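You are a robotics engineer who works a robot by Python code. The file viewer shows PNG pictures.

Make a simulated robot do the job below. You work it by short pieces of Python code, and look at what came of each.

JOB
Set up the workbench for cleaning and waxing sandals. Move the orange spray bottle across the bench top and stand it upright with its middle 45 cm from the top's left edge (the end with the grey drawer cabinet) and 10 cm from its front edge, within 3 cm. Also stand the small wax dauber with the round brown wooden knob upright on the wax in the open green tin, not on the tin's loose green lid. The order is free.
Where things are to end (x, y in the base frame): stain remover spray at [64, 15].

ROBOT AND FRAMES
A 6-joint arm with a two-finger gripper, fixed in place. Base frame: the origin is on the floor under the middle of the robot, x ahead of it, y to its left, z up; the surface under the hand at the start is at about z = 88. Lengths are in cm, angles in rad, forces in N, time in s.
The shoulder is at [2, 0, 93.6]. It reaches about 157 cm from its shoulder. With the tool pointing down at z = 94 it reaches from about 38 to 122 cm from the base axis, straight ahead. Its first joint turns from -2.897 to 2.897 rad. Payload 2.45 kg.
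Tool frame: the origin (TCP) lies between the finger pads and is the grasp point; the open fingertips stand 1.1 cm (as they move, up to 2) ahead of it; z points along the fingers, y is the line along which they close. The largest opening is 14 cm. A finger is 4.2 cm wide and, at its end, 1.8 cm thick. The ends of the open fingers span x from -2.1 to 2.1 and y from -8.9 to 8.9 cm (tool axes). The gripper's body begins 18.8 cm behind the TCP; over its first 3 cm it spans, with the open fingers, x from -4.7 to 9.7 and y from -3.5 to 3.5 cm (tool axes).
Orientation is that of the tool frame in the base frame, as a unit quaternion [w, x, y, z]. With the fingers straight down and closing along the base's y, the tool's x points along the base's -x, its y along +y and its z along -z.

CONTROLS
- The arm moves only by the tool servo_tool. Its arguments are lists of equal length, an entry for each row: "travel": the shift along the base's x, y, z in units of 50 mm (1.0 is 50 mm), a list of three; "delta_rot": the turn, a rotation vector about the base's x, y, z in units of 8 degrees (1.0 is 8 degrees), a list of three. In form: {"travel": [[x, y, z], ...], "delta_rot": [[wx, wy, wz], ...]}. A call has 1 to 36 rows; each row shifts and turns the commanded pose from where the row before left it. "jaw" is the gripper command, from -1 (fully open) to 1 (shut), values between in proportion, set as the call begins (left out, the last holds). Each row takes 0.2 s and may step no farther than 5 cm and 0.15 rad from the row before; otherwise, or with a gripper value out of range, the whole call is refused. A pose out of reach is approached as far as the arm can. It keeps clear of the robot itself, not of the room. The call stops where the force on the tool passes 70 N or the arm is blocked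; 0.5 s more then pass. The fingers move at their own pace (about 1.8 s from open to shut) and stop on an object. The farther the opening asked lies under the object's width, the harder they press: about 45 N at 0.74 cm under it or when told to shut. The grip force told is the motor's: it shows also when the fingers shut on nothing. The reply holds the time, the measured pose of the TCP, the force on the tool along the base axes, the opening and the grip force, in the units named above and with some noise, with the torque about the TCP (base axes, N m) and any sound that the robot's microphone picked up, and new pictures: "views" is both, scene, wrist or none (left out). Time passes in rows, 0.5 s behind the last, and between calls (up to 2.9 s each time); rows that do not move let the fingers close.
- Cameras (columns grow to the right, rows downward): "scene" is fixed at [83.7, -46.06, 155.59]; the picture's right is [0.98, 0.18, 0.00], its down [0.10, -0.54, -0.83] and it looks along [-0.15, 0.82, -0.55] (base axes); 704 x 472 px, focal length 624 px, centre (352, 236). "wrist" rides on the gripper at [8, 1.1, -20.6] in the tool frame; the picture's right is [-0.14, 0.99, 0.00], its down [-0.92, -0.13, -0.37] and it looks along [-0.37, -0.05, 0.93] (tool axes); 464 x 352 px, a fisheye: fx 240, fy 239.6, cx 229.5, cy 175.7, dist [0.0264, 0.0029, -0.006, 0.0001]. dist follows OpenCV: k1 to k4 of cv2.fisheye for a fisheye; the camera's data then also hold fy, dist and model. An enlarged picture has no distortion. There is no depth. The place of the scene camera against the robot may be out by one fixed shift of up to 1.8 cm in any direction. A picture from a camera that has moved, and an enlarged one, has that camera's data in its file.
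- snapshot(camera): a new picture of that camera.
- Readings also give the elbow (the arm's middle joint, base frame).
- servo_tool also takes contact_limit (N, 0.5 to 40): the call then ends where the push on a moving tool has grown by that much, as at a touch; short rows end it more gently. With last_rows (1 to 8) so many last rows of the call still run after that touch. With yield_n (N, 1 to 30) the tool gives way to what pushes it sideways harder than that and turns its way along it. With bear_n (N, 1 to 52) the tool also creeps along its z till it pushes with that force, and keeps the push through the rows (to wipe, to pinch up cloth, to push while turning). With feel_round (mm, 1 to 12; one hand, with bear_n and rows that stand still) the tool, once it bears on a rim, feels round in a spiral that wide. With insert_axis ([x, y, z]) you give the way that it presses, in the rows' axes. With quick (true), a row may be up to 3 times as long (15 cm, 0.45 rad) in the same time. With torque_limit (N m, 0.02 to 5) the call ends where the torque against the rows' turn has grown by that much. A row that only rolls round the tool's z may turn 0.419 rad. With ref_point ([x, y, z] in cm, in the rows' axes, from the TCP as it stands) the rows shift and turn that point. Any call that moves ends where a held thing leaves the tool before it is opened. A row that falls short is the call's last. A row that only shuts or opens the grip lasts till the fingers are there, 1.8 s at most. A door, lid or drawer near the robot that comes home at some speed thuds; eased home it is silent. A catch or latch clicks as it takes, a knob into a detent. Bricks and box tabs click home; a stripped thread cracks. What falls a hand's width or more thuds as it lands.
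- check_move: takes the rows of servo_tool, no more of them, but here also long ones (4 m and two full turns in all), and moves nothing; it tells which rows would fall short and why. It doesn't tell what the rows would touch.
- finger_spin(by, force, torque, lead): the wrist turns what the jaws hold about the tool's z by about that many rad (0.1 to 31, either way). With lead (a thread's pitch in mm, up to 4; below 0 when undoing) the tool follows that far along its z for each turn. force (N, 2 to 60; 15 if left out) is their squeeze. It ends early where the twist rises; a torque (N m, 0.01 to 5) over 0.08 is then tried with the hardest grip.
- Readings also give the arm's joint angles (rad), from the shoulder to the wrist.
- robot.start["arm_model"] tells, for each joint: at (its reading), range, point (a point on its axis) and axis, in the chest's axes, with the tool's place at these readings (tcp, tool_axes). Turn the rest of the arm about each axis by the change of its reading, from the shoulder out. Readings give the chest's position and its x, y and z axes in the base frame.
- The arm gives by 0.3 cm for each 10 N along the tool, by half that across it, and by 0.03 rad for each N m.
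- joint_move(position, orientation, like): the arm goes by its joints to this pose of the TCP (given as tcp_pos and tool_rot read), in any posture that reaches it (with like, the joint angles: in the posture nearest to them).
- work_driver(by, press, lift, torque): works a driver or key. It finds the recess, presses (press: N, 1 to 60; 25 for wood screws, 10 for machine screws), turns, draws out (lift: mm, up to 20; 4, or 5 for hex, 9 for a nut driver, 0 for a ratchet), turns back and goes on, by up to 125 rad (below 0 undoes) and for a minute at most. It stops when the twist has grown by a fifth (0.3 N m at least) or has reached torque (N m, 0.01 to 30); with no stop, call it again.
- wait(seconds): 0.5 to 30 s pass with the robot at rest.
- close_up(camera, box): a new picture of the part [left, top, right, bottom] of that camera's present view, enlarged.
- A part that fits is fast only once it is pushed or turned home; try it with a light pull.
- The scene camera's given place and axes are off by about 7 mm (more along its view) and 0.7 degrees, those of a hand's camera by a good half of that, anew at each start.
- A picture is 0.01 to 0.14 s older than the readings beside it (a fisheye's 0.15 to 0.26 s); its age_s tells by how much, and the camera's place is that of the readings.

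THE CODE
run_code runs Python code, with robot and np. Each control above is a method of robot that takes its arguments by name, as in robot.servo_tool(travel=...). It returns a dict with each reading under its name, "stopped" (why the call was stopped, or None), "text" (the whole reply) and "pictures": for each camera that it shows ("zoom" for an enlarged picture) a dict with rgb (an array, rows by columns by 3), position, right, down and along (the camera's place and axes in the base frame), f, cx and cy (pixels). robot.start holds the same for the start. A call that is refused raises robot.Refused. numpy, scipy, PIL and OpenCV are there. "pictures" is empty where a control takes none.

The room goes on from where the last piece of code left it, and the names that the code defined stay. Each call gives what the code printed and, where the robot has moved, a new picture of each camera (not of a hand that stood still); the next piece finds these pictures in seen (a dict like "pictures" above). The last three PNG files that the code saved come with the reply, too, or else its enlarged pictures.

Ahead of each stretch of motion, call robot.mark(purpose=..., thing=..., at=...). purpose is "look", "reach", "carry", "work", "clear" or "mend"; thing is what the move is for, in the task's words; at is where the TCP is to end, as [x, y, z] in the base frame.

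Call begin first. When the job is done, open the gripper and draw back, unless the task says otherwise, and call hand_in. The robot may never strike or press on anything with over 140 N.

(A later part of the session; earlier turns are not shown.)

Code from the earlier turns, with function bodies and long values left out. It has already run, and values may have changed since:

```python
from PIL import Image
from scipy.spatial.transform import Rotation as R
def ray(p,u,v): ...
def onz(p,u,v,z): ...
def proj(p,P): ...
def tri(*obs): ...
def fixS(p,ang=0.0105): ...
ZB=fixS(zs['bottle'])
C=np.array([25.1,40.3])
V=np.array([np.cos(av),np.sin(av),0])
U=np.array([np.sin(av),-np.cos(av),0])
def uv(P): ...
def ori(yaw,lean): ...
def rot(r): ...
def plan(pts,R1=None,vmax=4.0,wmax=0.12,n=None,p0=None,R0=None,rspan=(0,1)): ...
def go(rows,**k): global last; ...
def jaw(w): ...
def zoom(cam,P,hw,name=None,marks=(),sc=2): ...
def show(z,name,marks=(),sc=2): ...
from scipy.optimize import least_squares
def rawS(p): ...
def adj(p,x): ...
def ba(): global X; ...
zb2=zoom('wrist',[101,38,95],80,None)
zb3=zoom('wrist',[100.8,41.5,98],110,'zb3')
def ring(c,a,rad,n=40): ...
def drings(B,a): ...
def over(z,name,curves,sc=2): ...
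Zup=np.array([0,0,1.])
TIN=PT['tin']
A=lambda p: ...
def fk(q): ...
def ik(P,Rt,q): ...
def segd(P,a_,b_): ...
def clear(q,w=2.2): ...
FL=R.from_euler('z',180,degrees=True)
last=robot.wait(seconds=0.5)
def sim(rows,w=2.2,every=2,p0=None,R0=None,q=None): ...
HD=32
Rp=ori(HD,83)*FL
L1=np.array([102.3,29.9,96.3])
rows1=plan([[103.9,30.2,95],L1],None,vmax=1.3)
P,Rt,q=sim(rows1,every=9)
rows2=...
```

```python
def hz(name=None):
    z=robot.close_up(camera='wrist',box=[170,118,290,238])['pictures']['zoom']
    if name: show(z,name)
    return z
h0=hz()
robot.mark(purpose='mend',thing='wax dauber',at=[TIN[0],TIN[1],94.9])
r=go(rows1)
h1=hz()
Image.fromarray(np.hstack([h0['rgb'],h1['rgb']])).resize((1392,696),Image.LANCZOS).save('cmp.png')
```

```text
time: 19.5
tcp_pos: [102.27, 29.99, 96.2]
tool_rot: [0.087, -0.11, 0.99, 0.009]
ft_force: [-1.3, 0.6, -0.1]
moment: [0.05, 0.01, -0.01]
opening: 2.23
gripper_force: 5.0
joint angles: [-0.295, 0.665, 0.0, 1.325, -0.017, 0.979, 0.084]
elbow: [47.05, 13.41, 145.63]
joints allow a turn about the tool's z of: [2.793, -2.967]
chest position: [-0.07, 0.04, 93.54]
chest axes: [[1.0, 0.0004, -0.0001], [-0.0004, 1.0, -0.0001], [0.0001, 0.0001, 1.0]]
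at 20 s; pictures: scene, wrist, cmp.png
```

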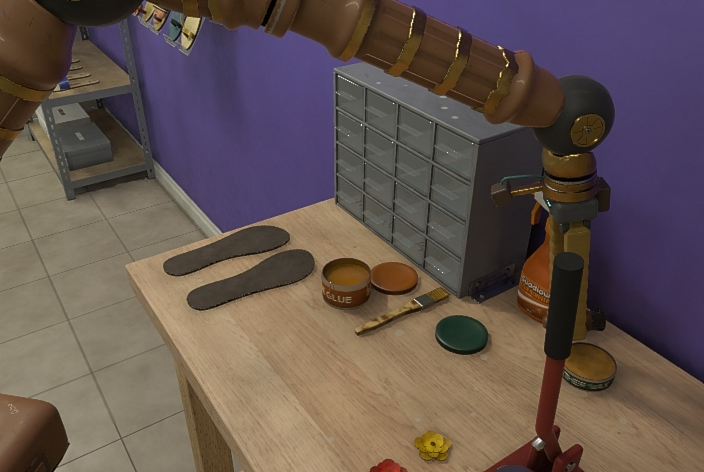

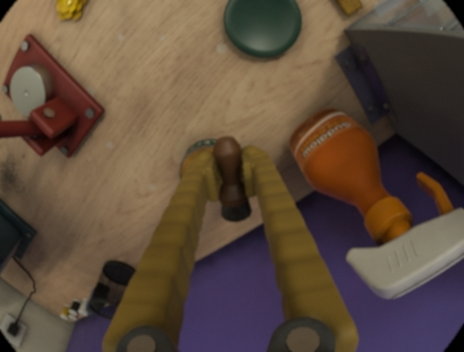

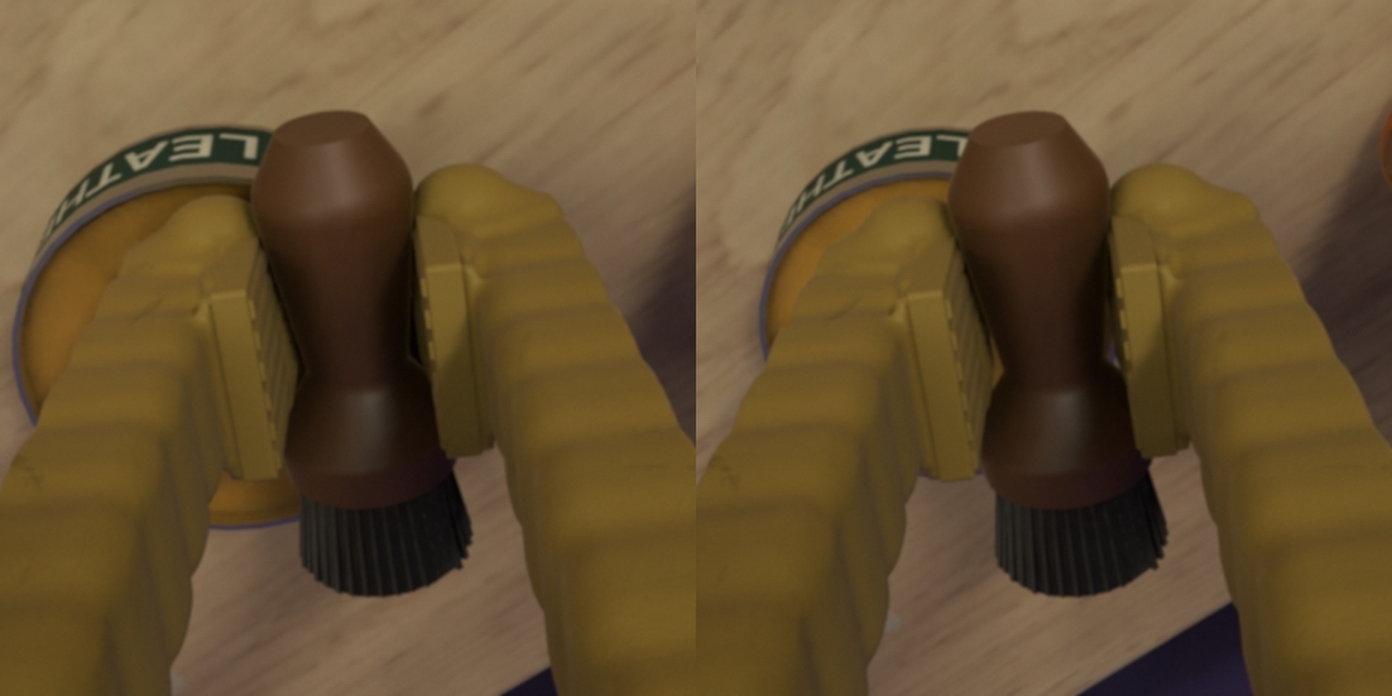

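```python
rows2=plan([[94,29.5,99],[85,30,101],[100,30,101],[TIN[0]-.6,TIN[1]-.4,100],[TIN[0]-.6,TIN[1]-.4,97.3]],Rp,wmax=.145,rspan=(0.1,.93))
print(len(rows2['travel']),max(np.linalg.norm(rows2['delta_rot'],axis=1))*.1396)
c=robot.check_move(**rows2)['text'];print(c)
if c.startswith('every row'):
    r=go(rows2)
    h2=hz()
    Image.fromarray(np.hstack([h1['rgb'],h2['rgb']])).resize((1392,696),Image.LANCZOS).save('cmp.png')
    zs6=zoom('scene',[106,28,94],65,'zs6')
```

```text
33 0.14163688572664876
every row is in reach
time: 26.3
tcp_pos: [105.74, 27.68, 97.29]
tool_rot: [-0.184, 0.718, 0.207, 0.639]
ft_force: [0.7, 0.7, 1.1]
moment: [0.01, 0.0, 0.01]
opening: 2.23
gripper_force: 5.1
joint angles: [-0.138, 0.649, 0.0, 1.974, 2.634, 0.988, 0.244]
elbow: [47.45, 6.1, 146.53]
joints allow a turn about the tool's z of: [2.618, -3.142]
chest position: [-0.07, 0.04, 93.54]
chest axes: [[1.0, 0.0004, -0.0001], [-0.0004, 1.0, 0.0], [0.0001, 0.0, 1.0]]
at 26 s; pictures: scene, wrist, cmp.png, zs6.png
```

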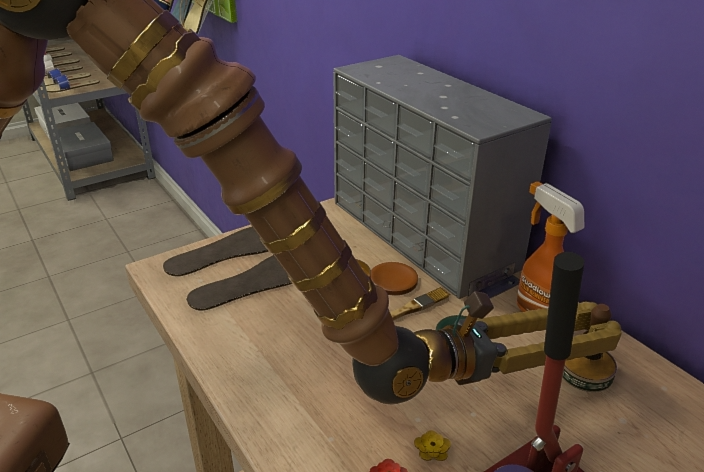

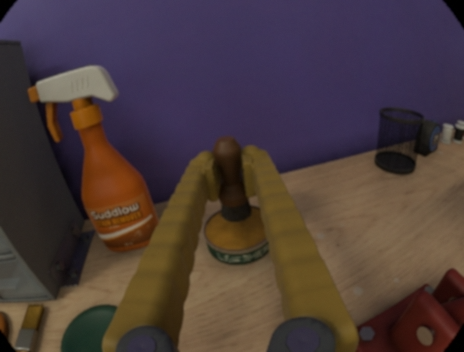

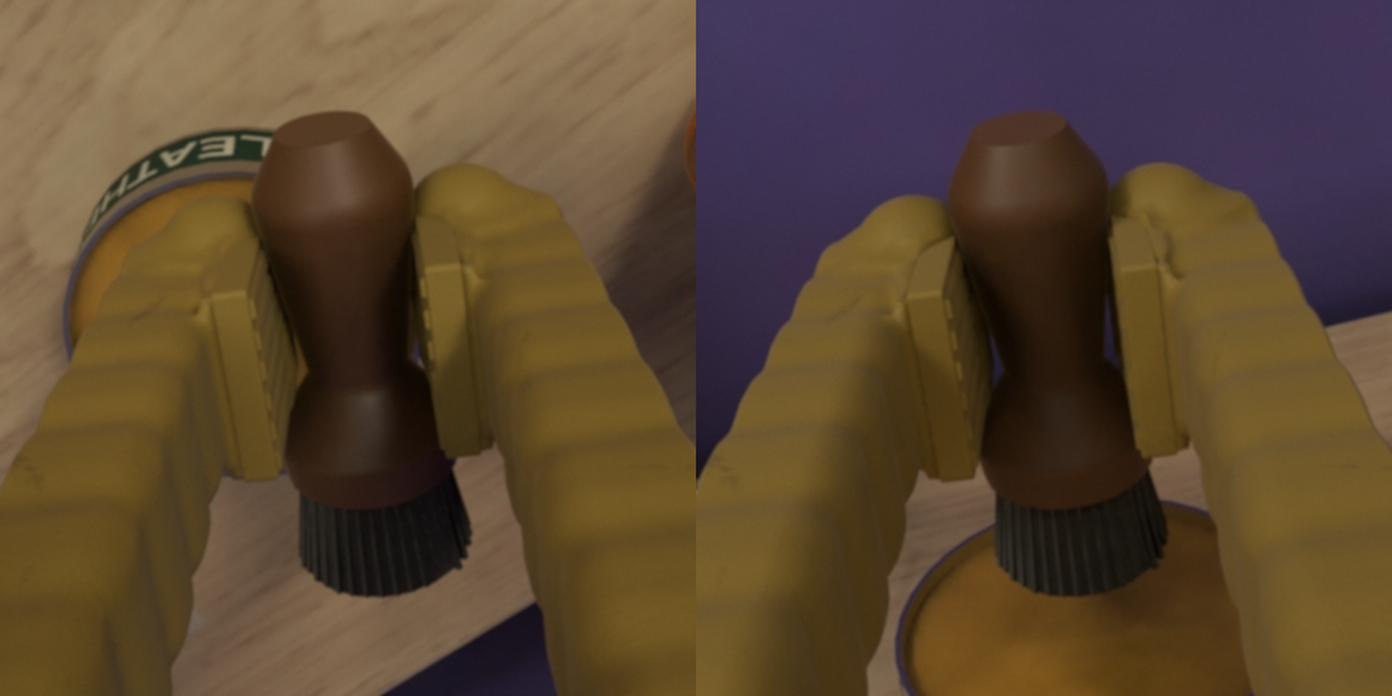

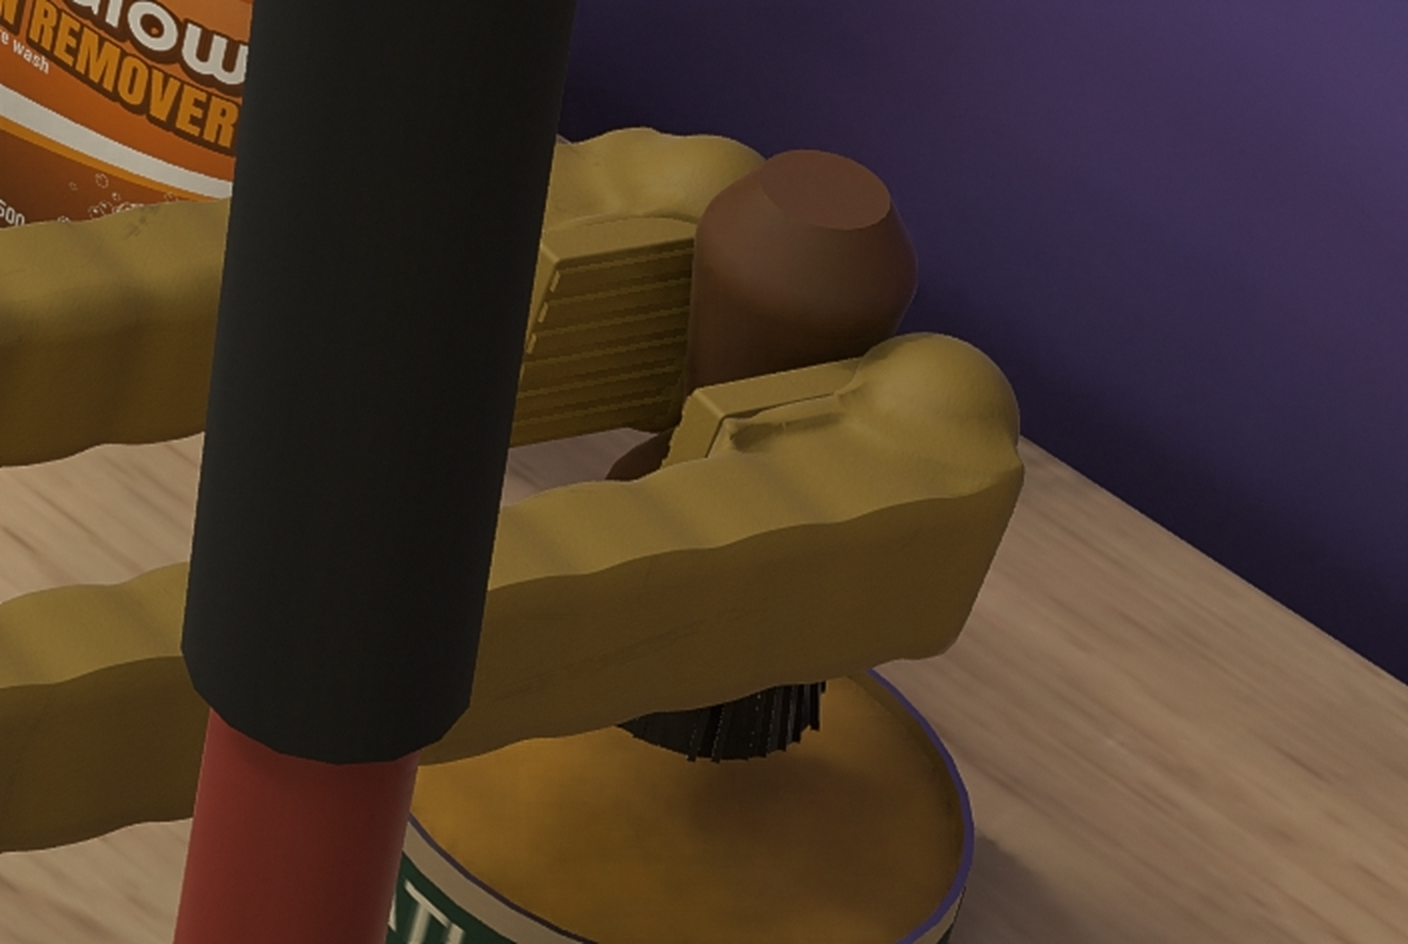

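```python
top,e1=tri((A(zs6),413,94.5),(A(h2),(1019-696)/1.5,128/1.5))
bas,e2=tri((A(zs6),350,335),(A(h2),(1081-696)/1.5,543/1.5))
ax=(top-bas)/np.linalg.norm(top-bas);print(top,e1,bas,e2,np.linalg.norm(top-bas),ax,np.degrees(np.arccos(ax[2])))
cs=drings(top-8.56*ax,ax)+[ring(TIN,Zup,3.95)]
over(zs6,'o1',cs);over(h2,'o2',cs)
zb5=zoom('wrist',[100.3,41.5,99],110,'zb5')
```

```text
[105.97  27.31 100.95] [0.06, 0.06] [106.19  27.42  92.65] [0.07, 0.07] 8.305587526663647 [-0.03 -0.01  1.  ] 1.6711441885004528
at 26 s; pictures: o1.png, o2.png, zb5.png
```

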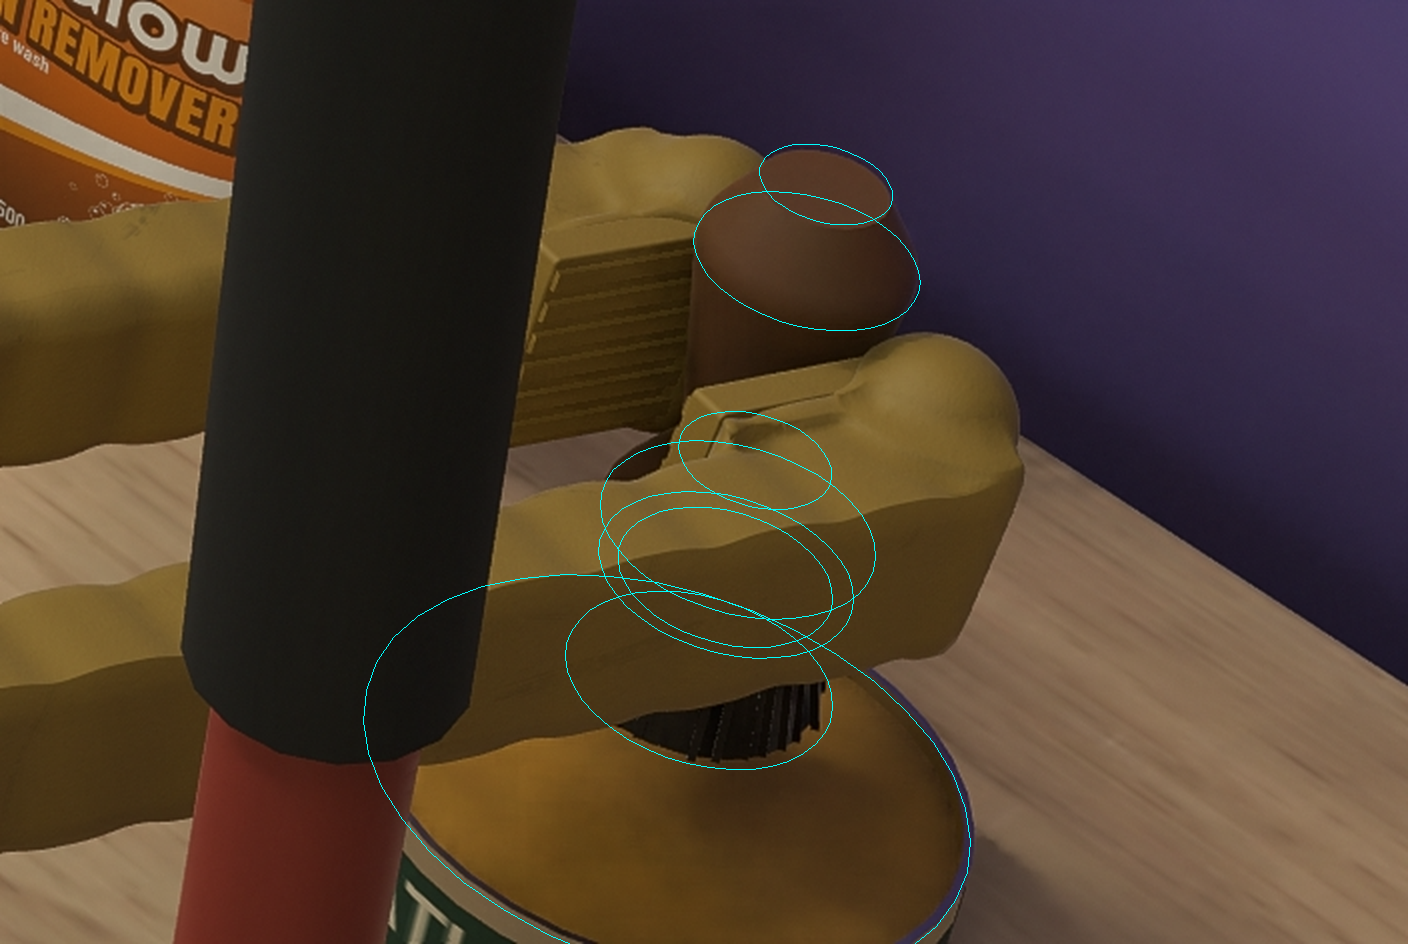

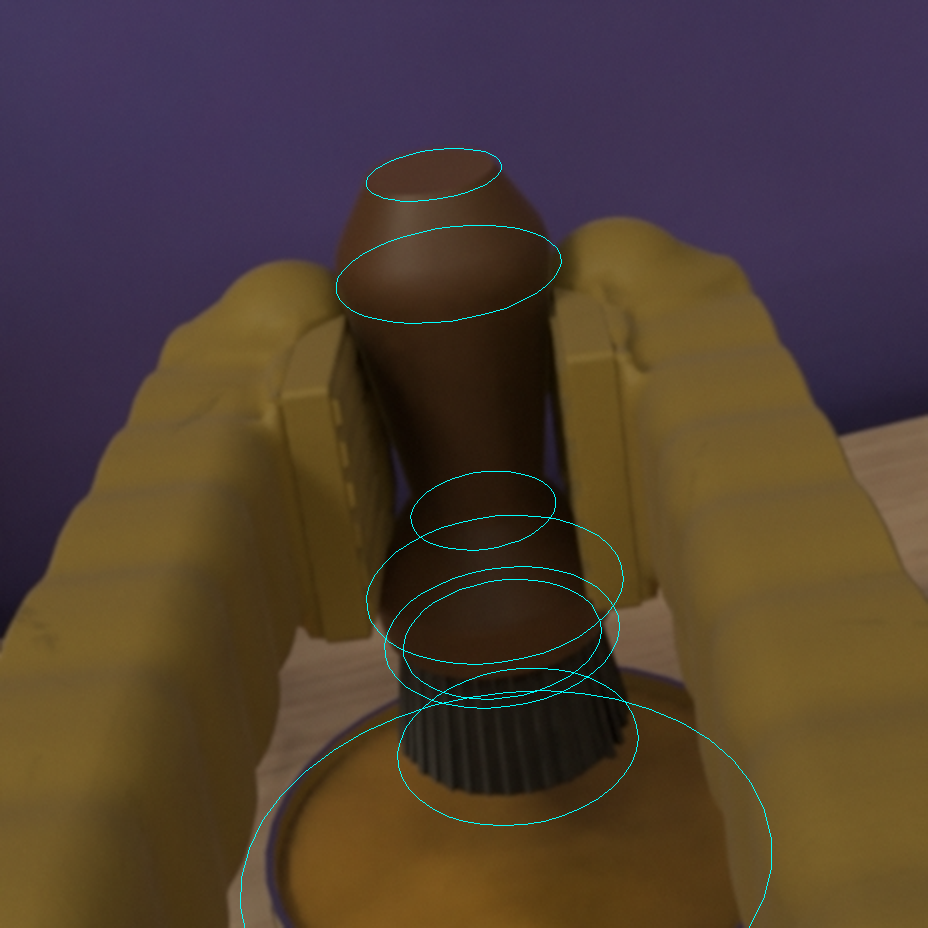

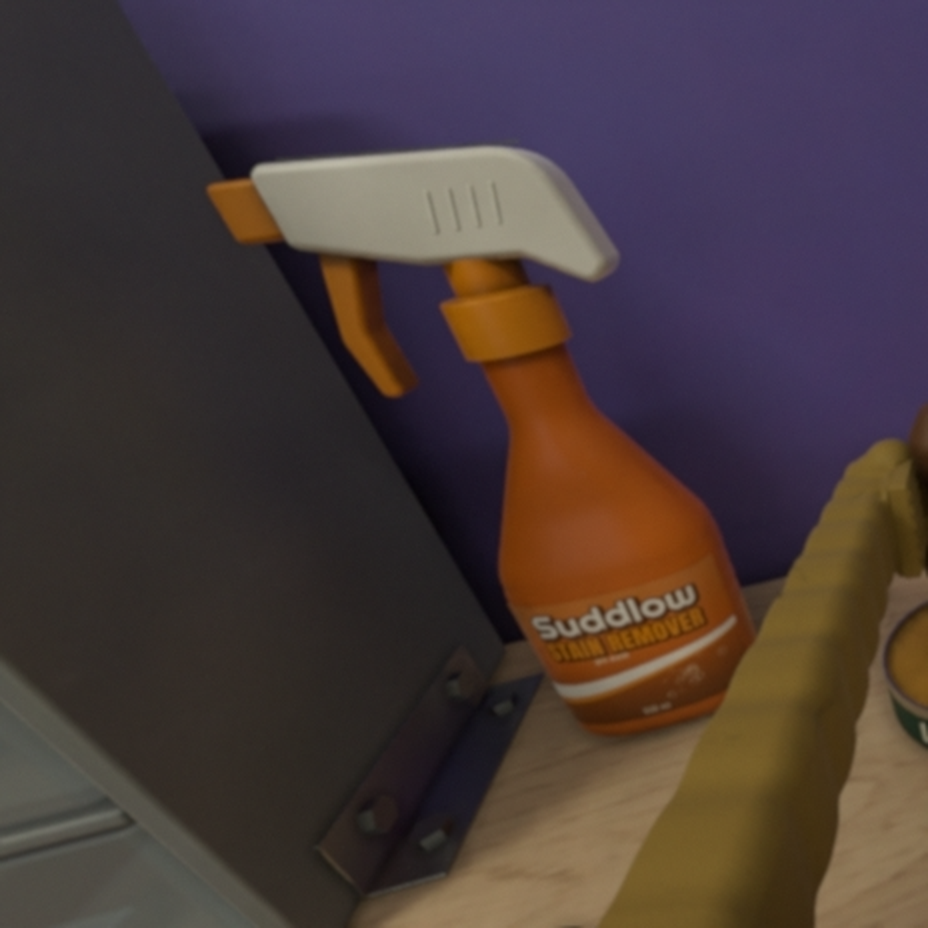

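```python
Tc=np.array(last['tcp_pos']);Rc=R.from_rotvec(np.cross(ax,Zup)*.8)*rot(last)
E=Tc+[.35,.5,-2.4]
rows=plan([E],Rc,vmax=.6)
rows['travel']+=[[0,0,-.03]]*6;rows['delta_rot']+=[[0,0,0]]*6
robot.mark(purpose='carry',thing='wax dauber',at=(E-[0,0,.4]).tolist())
r=go(rows,contact_limit=2.5)
h3=hz('h3');zs7=zoom('scene',[106,28,94],65,'zs7')
```

```text
time: 28.1
tcp_pos: [106.09, 28.16, 95.33]
tool_rot: [-0.181, 0.725, 0.208, 0.631]
ft_force: [-0.8, -0.2, -0.7]
moment: [0.01, -0.02, 0.01]
opening: 2.22
gripper_force: 4.9
joint angles: [-0.143, 0.668, 0.0, 1.967, 2.635, 0.976, 0.239]
elbow: [48.9, 6.68, 145.8]
joints allow a turn about the tool's z of: [2.618, -3.142]
chest position: [-0.07, 0.04, 93.54]
chest axes: [[1.0, 0.0004, -0.0001], [-0.0004, 1.0, 0.0], [0.0001, 0.0, 1.0]]
stopped in row 6: the force on the tool changed by as much as was asked; the commanded pose now lies on the row's line, as far along as the tool got
at 28 s; pictures: scene, wrist, h3.png, zs7.png
```

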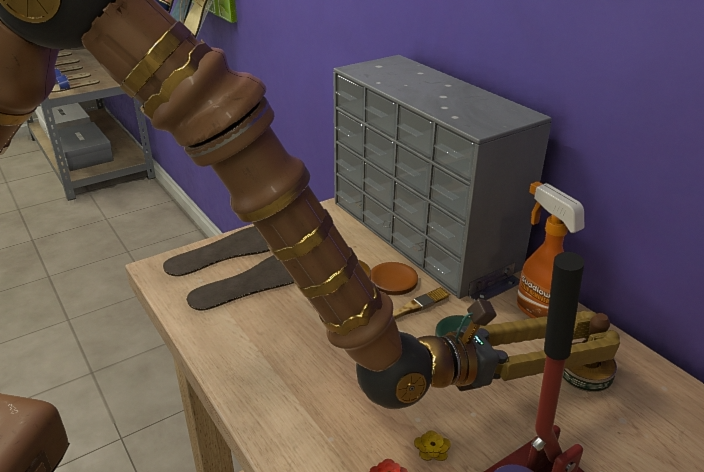

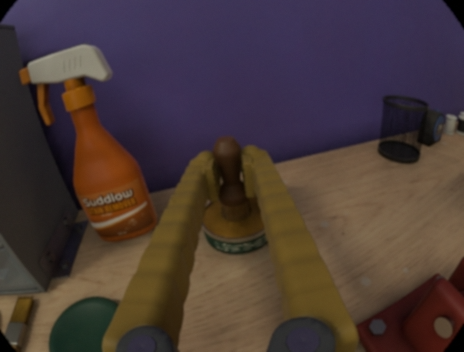

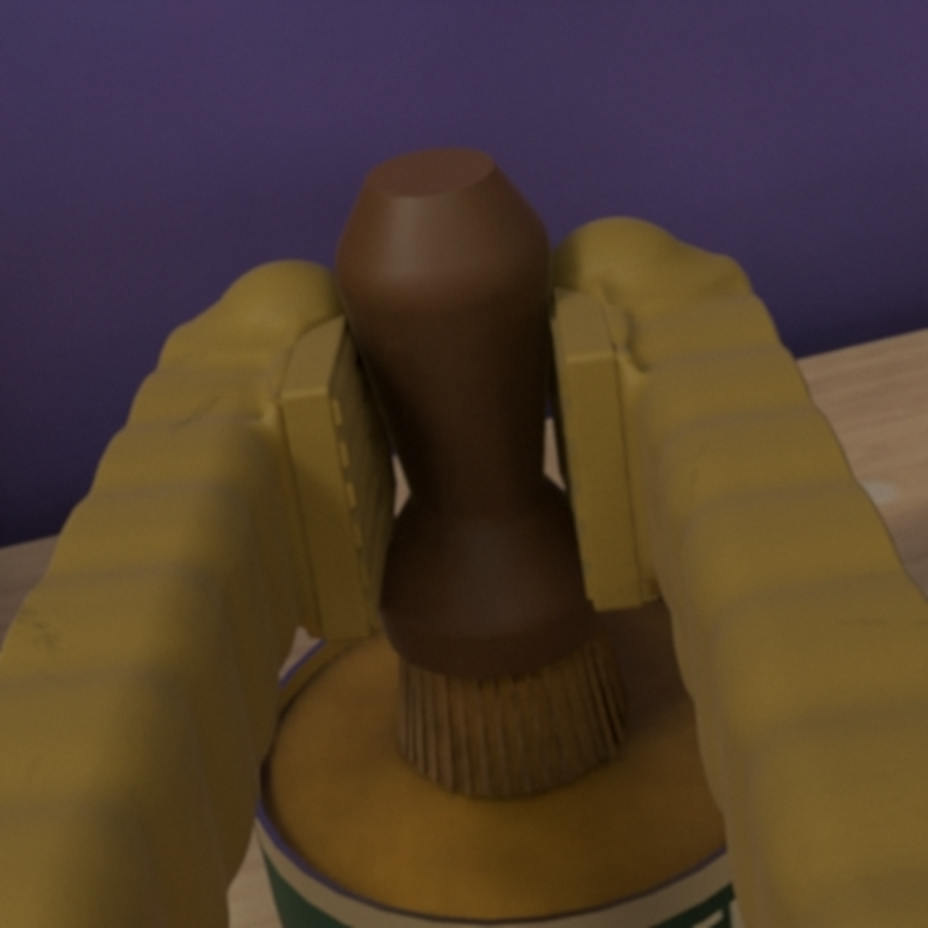

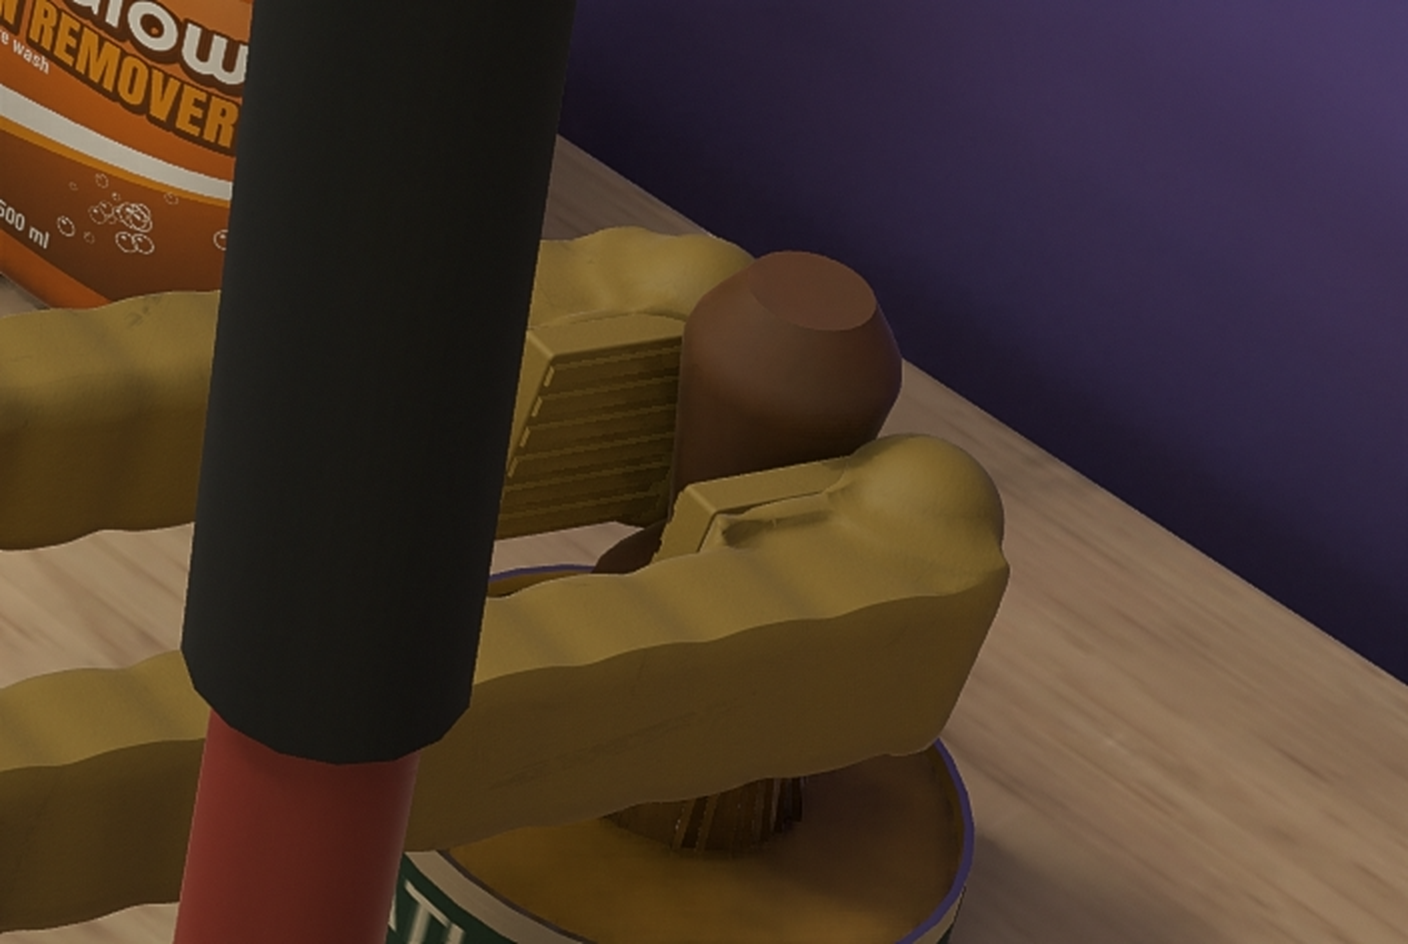

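```python
def fitring(obs,rad,c0):
    def f(c):
        o=[]
        for z,u,v in obs: P=onz(A(z),u/2,v/2,c[2]);o.append(np.linalg.norm(P[:2]-c[:2])-rad)
        return o
    so=least_squares(f,c0);return so.x,np.round(so.fun,2)
print('rim',fitring([(h3,256,790),(h3,300,665),(h3,300,866),(h3,400,910),(h3,510,921),(h3,620,905),(h3,720,855),(zs7,550,568),(zs7,942,745),(zs7,972,840),(zs7,920,933),(zs7,500,912)],3.93,TIN))
print('base',fitring([(h3,402,748),(h3,440,785),(h3,500,797),(h3,560,785),(h3,610,755),(h3,627,725),(zs7,610,822),(zs7,675,850),(zs7,735,853),(zs7,800,825)],1.66,TIN))
print('top',tri((A(zs7),406,145.5),(A(h3),215,86)))
```

```text
rim (array([106.08,  27.04,  91.33]), array([-0.02, -0.04, -0.01, -0.13, -0.2 , -0.23, -0.34, -0.18, -0.25,
       -0.17, -0.05,  0.41]))
base (array([106.58,  27.76,  90.64]), array([-0.01, -0.09, -0.14, -0.18, -0.14, -0.1 ,  0.27,  0.21,  0.06,
       -0.1 ]))
top (array([106.24,  27.6 ,  99.07]), [0.05, 0.05])
at 28 s; pictures: none, as the robot has not moved
```

```python
def circ(z,pts,h,rad=None):
    P=np.array([onz(A(z),u/2,v/2,h)[:2] for u,v in pts])
    so=least_squares(lambda c:np.r_[np.linalg.norm(P-c[:2],axis=1)-c[2],0 if rad is None else 10*(c[2]-rad)],[*TIN[:2],2]);return so.x,np.round(so.fun,2)
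rw=circ(h3,[(256,790),(300,665),(300,866),(400,910),(510,921),(620,905),(720,855)],90.3);rs=circ(zs7,[(550,568),(942,745),(972,840),(920,933),(500,912)],90.3);print(rw,rs)
for h in (90,90.4,90.8):
    bw=circ(h3,[(402,748),(440,785),(500,797),(560,785),(610,755),(627,725)],h,1.62)[0];bs=circ(zs7,[(610,822),(675,850),(735,853),(800,825)],h,1.68)[0]
    print(h,bw[:2]-rw[0][:2],bs[:2]-rs[0][:2])
z=robot.close_up(camera='wrist',box=[195,180,275,260])['pictures']['zoom'];z8=z
Image.fromarray(np.clip(z['rgb']*2.,0,255).astype('uint8')).resize((928,928),Image.LANCZOS).save('z8.png')
z9=zoom('scene',[106.4,27.8,90],35);Image.fromarray(np.clip(z9['rgb']*1.8,0,255).astype('uint8')).resize((1408,944),Image.LANCZOS).save('z9.png')
```

```text
(array([107.03,  27.95,   3.97]), array([-0.02,  0.  ,  0.04, -0.02, -0.02,  0.03, -0.01,  0.  ])) (array([106.17,  27.93,   4.02]), array([-0.03,  0.05,  0.01, -0.06,  0.03,  0.  ]))
90 [0.22 0.34] [0.39 0.41]
90.4 [-0.16  0.08] [ 0.25 -0.02]
90.8 [-0.53 -0.19] [ 0.11 -0.46]
at 28 s; pictures: z8.png, z9.png
```

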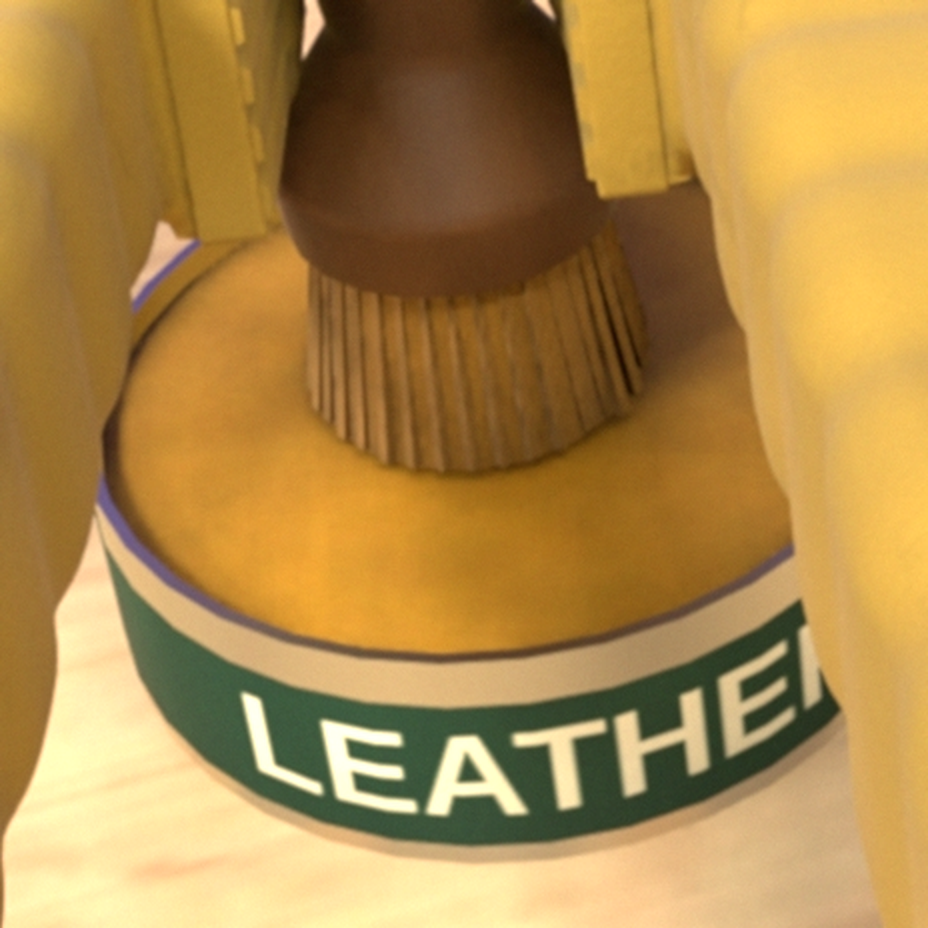

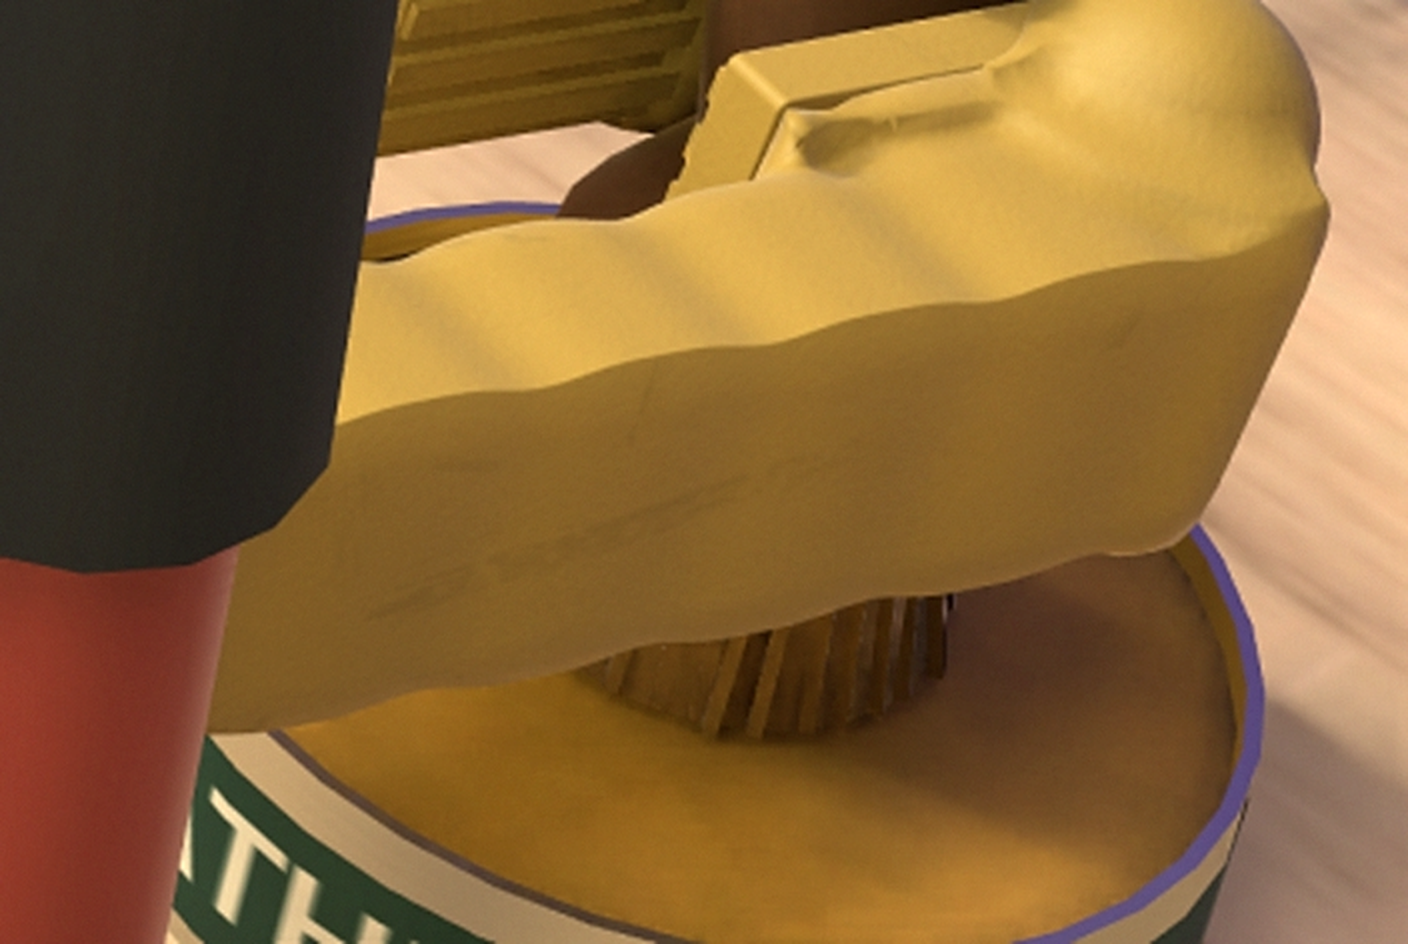

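```python
Tc=np.array(last['tcp_pos']);back=Tc-rot(last).apply([0,0,8.])
robot.mark(purpose='clear',thing='wax dauber',at=back.tolist())
r=go(dict(travel=[[0,0,0]],delta_rot=[[0,0,0]]),jaw=jaw(5.5))
def onv(p,u,v,vv):
    o,d=ray(A(p),u/2,v/2);t=(vv-(o[:2]-C)@V[:2])/(d@V);return uv(o+t*d)
def xyz(u,v,z): return np.r_[C,z]+u*U+v*V
for n,p,pts in [('zb5',zb5,[(583,722),(550,672),(512,607),(499,560),(510,430),(482,365),(565,345),(598,410),(705,510),(722,545),(752,630),(416,380)]),('zb3',zb3,[(345,250),(365,280),(395,325),(409,365),(213,290),(226,340),(240,390)])]:
    for pt in pts: print(n,pt,onv(p,*pt,55.1))
print('cab corner',uv(tri((A(ZB),75,350),(A(zb3),218,36),(A(zb2),274,35))[0]))
HB=43.7;Rb=ori(HB,80)*FL
GB=xyz(51.1,55.1,93.6);preB=GB-Rb.apply([0,0,12.5])
rowsB=plan([back,preB],Rb,vmax=2.6,rspan=(.25,1))
P,Rt,q=sim(rowsB,w=10.6)
P,Rt,q=sim(plan([GB],Rb,p0=P,R0=Rt),w=10.6,p0=P,R0=Rt,q=q)
Re=ori(68,80)*FL
rc=plan([xyz(51.3,54.5,97.3),xyz(52.5,38,97.3),[64,15,97.3],[64,15,95]],Re,p0=P,R0=Rt,vmax=3,rspan=(.3,.92))
sim(rc,w=8.6,p0=P,R0=Rt,q=q);
```

```text
time: 29.1
tcp_pos: [106.08, 27.99, 95.28]
tool_rot: [-0.181, 0.725, 0.208, 0.631]
ft_force: [-0.7, -0.4, -0.2]
mean force: [-0.05, 0.19, 0.14]
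moment: [-0.01, -0.02, 0.03]
opening: 5.43
gripper_force: 0.1
joint angles: [-0.143, 0.668, 0.0, 1.969, 2.637, 0.977, 0.239]
elbow: [48.49, 6.6, 145.66]
joints allow a turn about the tool's z of: [2.618, -3.142]
chest position: [-0.07, 0.04, 93.54]
chest axes: [[1.0, 0.0004, -0.0001], [-0.0004, 1.0, 0.0], [0.0001, 0.0, 1.0]]
zb5 (583, 722) [47.53 55.1  87.54]
zb5 (550, 672) [47.33 55.1  90.63]
zb5 (512, 607) [47.26 55.1  94.18]
zb5 (499, 560) [47.69 55.1  96.36]
zb5 (510, 430) [ 50.21  55.1  101.35]
zb5 (482, 365) [ 50.31  55.1  103.75]
zb5 (565, 345) [ 53.13  55.1  103.94]
zb5 (598, 410) [ 53.34  55.1  101.48]
zb5 (705, 510) [55.76 55.1  96.66]
zb5 (722, 545) [55.94 55.1  94.92]
zb5 (752, 630) [55.96 55.1  90.36]
zb5 (416, 380) [ 48.13  55.1  103.63]
zb3 (345, 250) [47.02 55.1  87.38]
zb3 (365, 280) [46.96 55.1  90.23]
zb3 (395, 325) [46.89 55.1  93.98]
zb3 (409, 365) [47.33 55.1  96.65]
zb3 (213, 290) [54.86 55.1  86.57]
zb3 (226, 340) [55.12 55.1  90.96]
zb3 (240, 390) [55.3  55.1  94.76]
cab corner [41.31 45.92 87.93]
0 [105.67  27.74  95.35] [-0.14  0.67  0.    1.98  2.64  0.98  0.24] {'lever': 8.8, 'cab': 14.1, 'wall': 8.4, 'table': 5.5, 'bottle': 2.0} 0.0
2 [102.32  25.87  95.91] [-0.12  0.63  0.    2.05  2.63  1.02  0.22] {'lever': 9.1, 'cab': 13.1, 'wall': 12.1, 'table': 6.1, 'bottle': 3.2} 0.0
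4 [97.77 26.35 96.21] [-0.11  0.59  0.    2.11  2.54  1.05  0.24] {'lever': 10.5, 'cab': 9.5, 'wall': 15.5, 'table': 6.4, 'bottle': 4.2} 0.036
6 [94.26 29.68 96.01] [-0.14  0.58  0.    2.15  2.5   1.06  0.25] {'lever': 14.3, 'cab': 4.5, 'wall': 16.2, 'table': 6.1, 'bottle': 4.6} 0.036
8 [91.66 32.56 95.8 ] [-0.16  0.57  0.    2.17  2.46  1.07  0.25] {'lever': 17.6, 'cab': 0.6, 'wall': 16.4, 'table': 5.9, 'bottle': 6.1} 0.022
9 [91.34 32.92 95.77] [-0.17  0.57  0.    2.17  2.46  1.07  0.25] {'lever': 18.0, 'cab': 0.2, 'wall': 16.4, 'table': 5.9, 'bottle': 6.3} 0.007
0 [92.28 33.81 95.54] [-0.18  0.58  0.    2.15  2.47  1.06  0.26] {'lever': 18.3, 'cab': 0.1, 'wall': 15.1, 'table': 5.7, 'bottle': 5.2} 0.0
2 [96.96 38.29 94.4 ] [-0.22  0.63  0.    2.05  2.5   1.01  0.27] {'lever': 18.1, 'cab': 0.1, 'wall': 8.7, 'table': 4.5, 'bottle': 0.6} 0.0
4 [100.24  41.42  93.6 ] [-0.25  0.68  0.    1.97  2.52  0.97  0.29] {'lever': 18.3, 'cab': 0.1, 'wall': 4.1, 'table': 3.7, 'bottle': -0.6} 0.0
0 [100.22  41.38  93.86] [-0.25  0.67  0.    1.97  2.52  0.97  0.29] {'lever': 18.3, 'cab': 1.1, 'wall': 4.2, 'table': 4.0, 'bottle': -1.4} 0.0
2 [99.86 40.87 95.87] [-0.25  0.64  0.    1.97  2.51  0.95  0.31] {'lever': 18.2, 'cab': 1.2, 'wall': 4.8, 'table': 6.0, 'bottle': -1.3} 0.0
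4 [97.24 37.89 97.13] [-0.22  0.6   0.    2.04  2.48  0.98  0.31] {'lever': 17.6, 'cab': 1.6, 'wall': 8.7, 'table': 7.3, 'bottle': -0.6} 0.0
6 [93.29 33.56 97.3 ] [-0.17  0.56  0.    2.13  2.45  1.03  0.29] {'lever': 17.5, 'cab': 2.0, 'wall': 14.6, 'table': 7.4, 'bottle': 3.8} 0.0
8 [88.86 29.72 97.3 ] [-0.1   0.53  0.    2.21  2.33  1.1   0.29] {'lever': 16.6, 'cab': 4.1, 'wall': 20.1, 'table': 7.4, 'bottle': 9.5} 0.041
10 [84.07 26.34 97.3 ] [-0.03  0.51  0.    2.26  2.18  1.17  0.31] {'lever': 16.5, 'cab': 9.5, 'wall': 25.5, 'table': 7.4, 'bottle': 14.4} 0.041
12 [79.07 23.28 97.3 ] [0.05 0.49 0.   2.32 2.03 1.23 0.31] {'lever': 17.6, 'cab': 15.5, 'wall': 30.8, 'table': 7.4, 'bottle': 19.3} 0.041
14 [73.94 20.44 97.29] [0.13 0.47 0.   2.36 1.88 1.29 0.3 ] {'lever': 19.6, 'cab': 20.7, 'wall': 36.1, 'table': 7.4, 'bottle': 24.5} 0.041
16 [68.79 17.62 97.14] [0.2  0.46 0.   2.4  1.73 1.34 0.28] {'lever': 22.6, 'cab': 24.9, 'wall': 41.4, 'table': 7.3, 'bottle': 29.7} 0.041
18 [65.08 15.59 96.68] [0.26 0.45 0.   2.44 1.65 1.37 0.25] {'lever': 25.2, 'cab': 28.4, 'wall': 45.3, 'table': 6.8, 'bottle': 33.6} 0.005
20 [64.   15.   95.27] [0.28 0.47 0.   2.46 1.64 1.38 0.21] {'lever': 26.1, 'cab': 29.5, 'wall': 46.5, 'table': 5.4, 'bottle': 34.8} 0.0
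21 [64. 15. 95.] [0.28 0.48 0.   2.46 1.64 1.38 0.2 ] {'lever': 26.1, 'cab': 29.5, 'wall': 46.5, 'table': 5.1, 'bottle': 34.8} 0.0
at 29 s; pictures: scene, wrist
```

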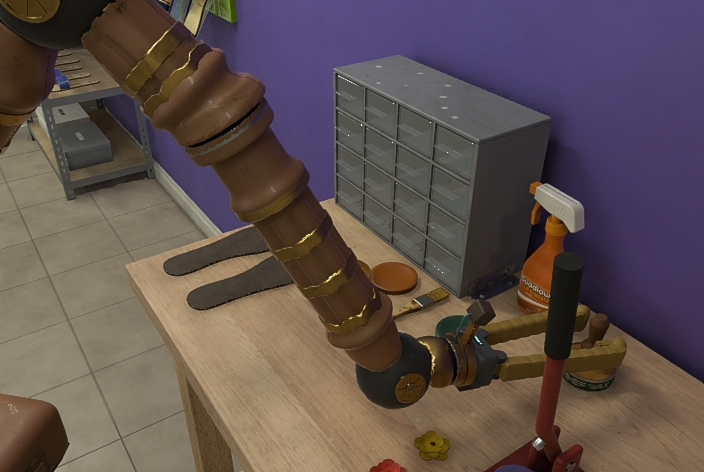

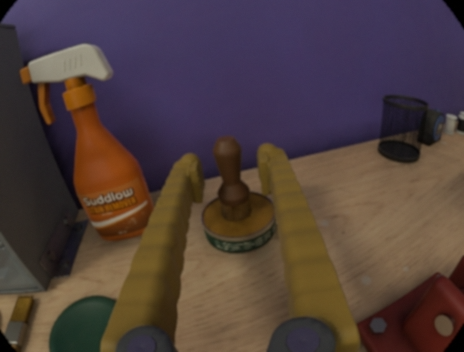

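```python
GB=xyz(51.3,55.1,93.3);preB=GB-Rb.apply([0,0,12.0])
rowsB=plan([back-rot(last).apply([0,0,1.]),preB],Rb,vmax=2.4,rspan=(.25,1))
# clearance of the fingertips from the standing dauber along the way
P=np.array(last['tcp_pos']);Rt=rot(last)
for t,d in zip(rowsB['travel'],rowsB['delta_rot']):
    P=P+5*np.array(t);Rt=R.from_rotvec(np.radians(8)*np.array(d))*Rt
    print([round(float(np.linalg.norm((P+Rt.apply([0,y,1]))[:2]-[106.7,28.4])-2.6),1) for y in(-6.2,-3.6,3.6,6.2)])
robot.mark(purpose='reach',thing='orange spray bottle',at=GB.tolist())
r=go(rowsB,jaw=jaw(10.8))
T5=np.array(r['tcp_pos']);R5=rot(r)
zb6=zoom('wrist',[100.3,41.5,97],130,'zb6')
zs8=zoom('scene',[102,34,95],100,'zs8')
```

```text
[3.6, 1.0, 1.0, 3.6]
[3.8, 1.3, 1.3, 3.7]
[4.6, 2.4, 2.3, 4.4]
[6.2, 4.4, 3.8, 5.4]
[8.5, 6.7, 5.0, 5.9]
[10.8, 8.8, 5.5, 5.7]
[12.9, 10.7, 6.1, 5.5]
[14.9, 12.6, 7.1, 5.7]
[16.8, 14.4, 8.3, 6.4]
[17.9, 15.5, 9.1, 7.1]
[18.3, 15.9, 9.4, 7.3]
time: 31.6
tcp_pos: [91.81, 33.29, 95.35]
tool_rot: [-0.235, 0.713, 0.283, 0.597]
ft_force: [0.2, -0.1, 0.6]
moment: [-0.01, 0.05, -0.03]
opening: 10.77
gripper_force: 0.1
joint angles: [-0.173, 0.572, 0.0, 2.166, 2.477, 1.066, 0.244]
elbow: [43.6, 7.15, 149.74]
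joints allow a turn about the tool's z of: [2.618, -3.142]
chest position: [-0.07, 0.04, 93.54]
chest axes: [[1.0, 0.0004, -0.0001], [-0.0004, 1.0, 0.0], [0.0001, 0.0, 1.0]]
at 32 s; pictures: scene, wrist, zb6.png, zs8.png
```

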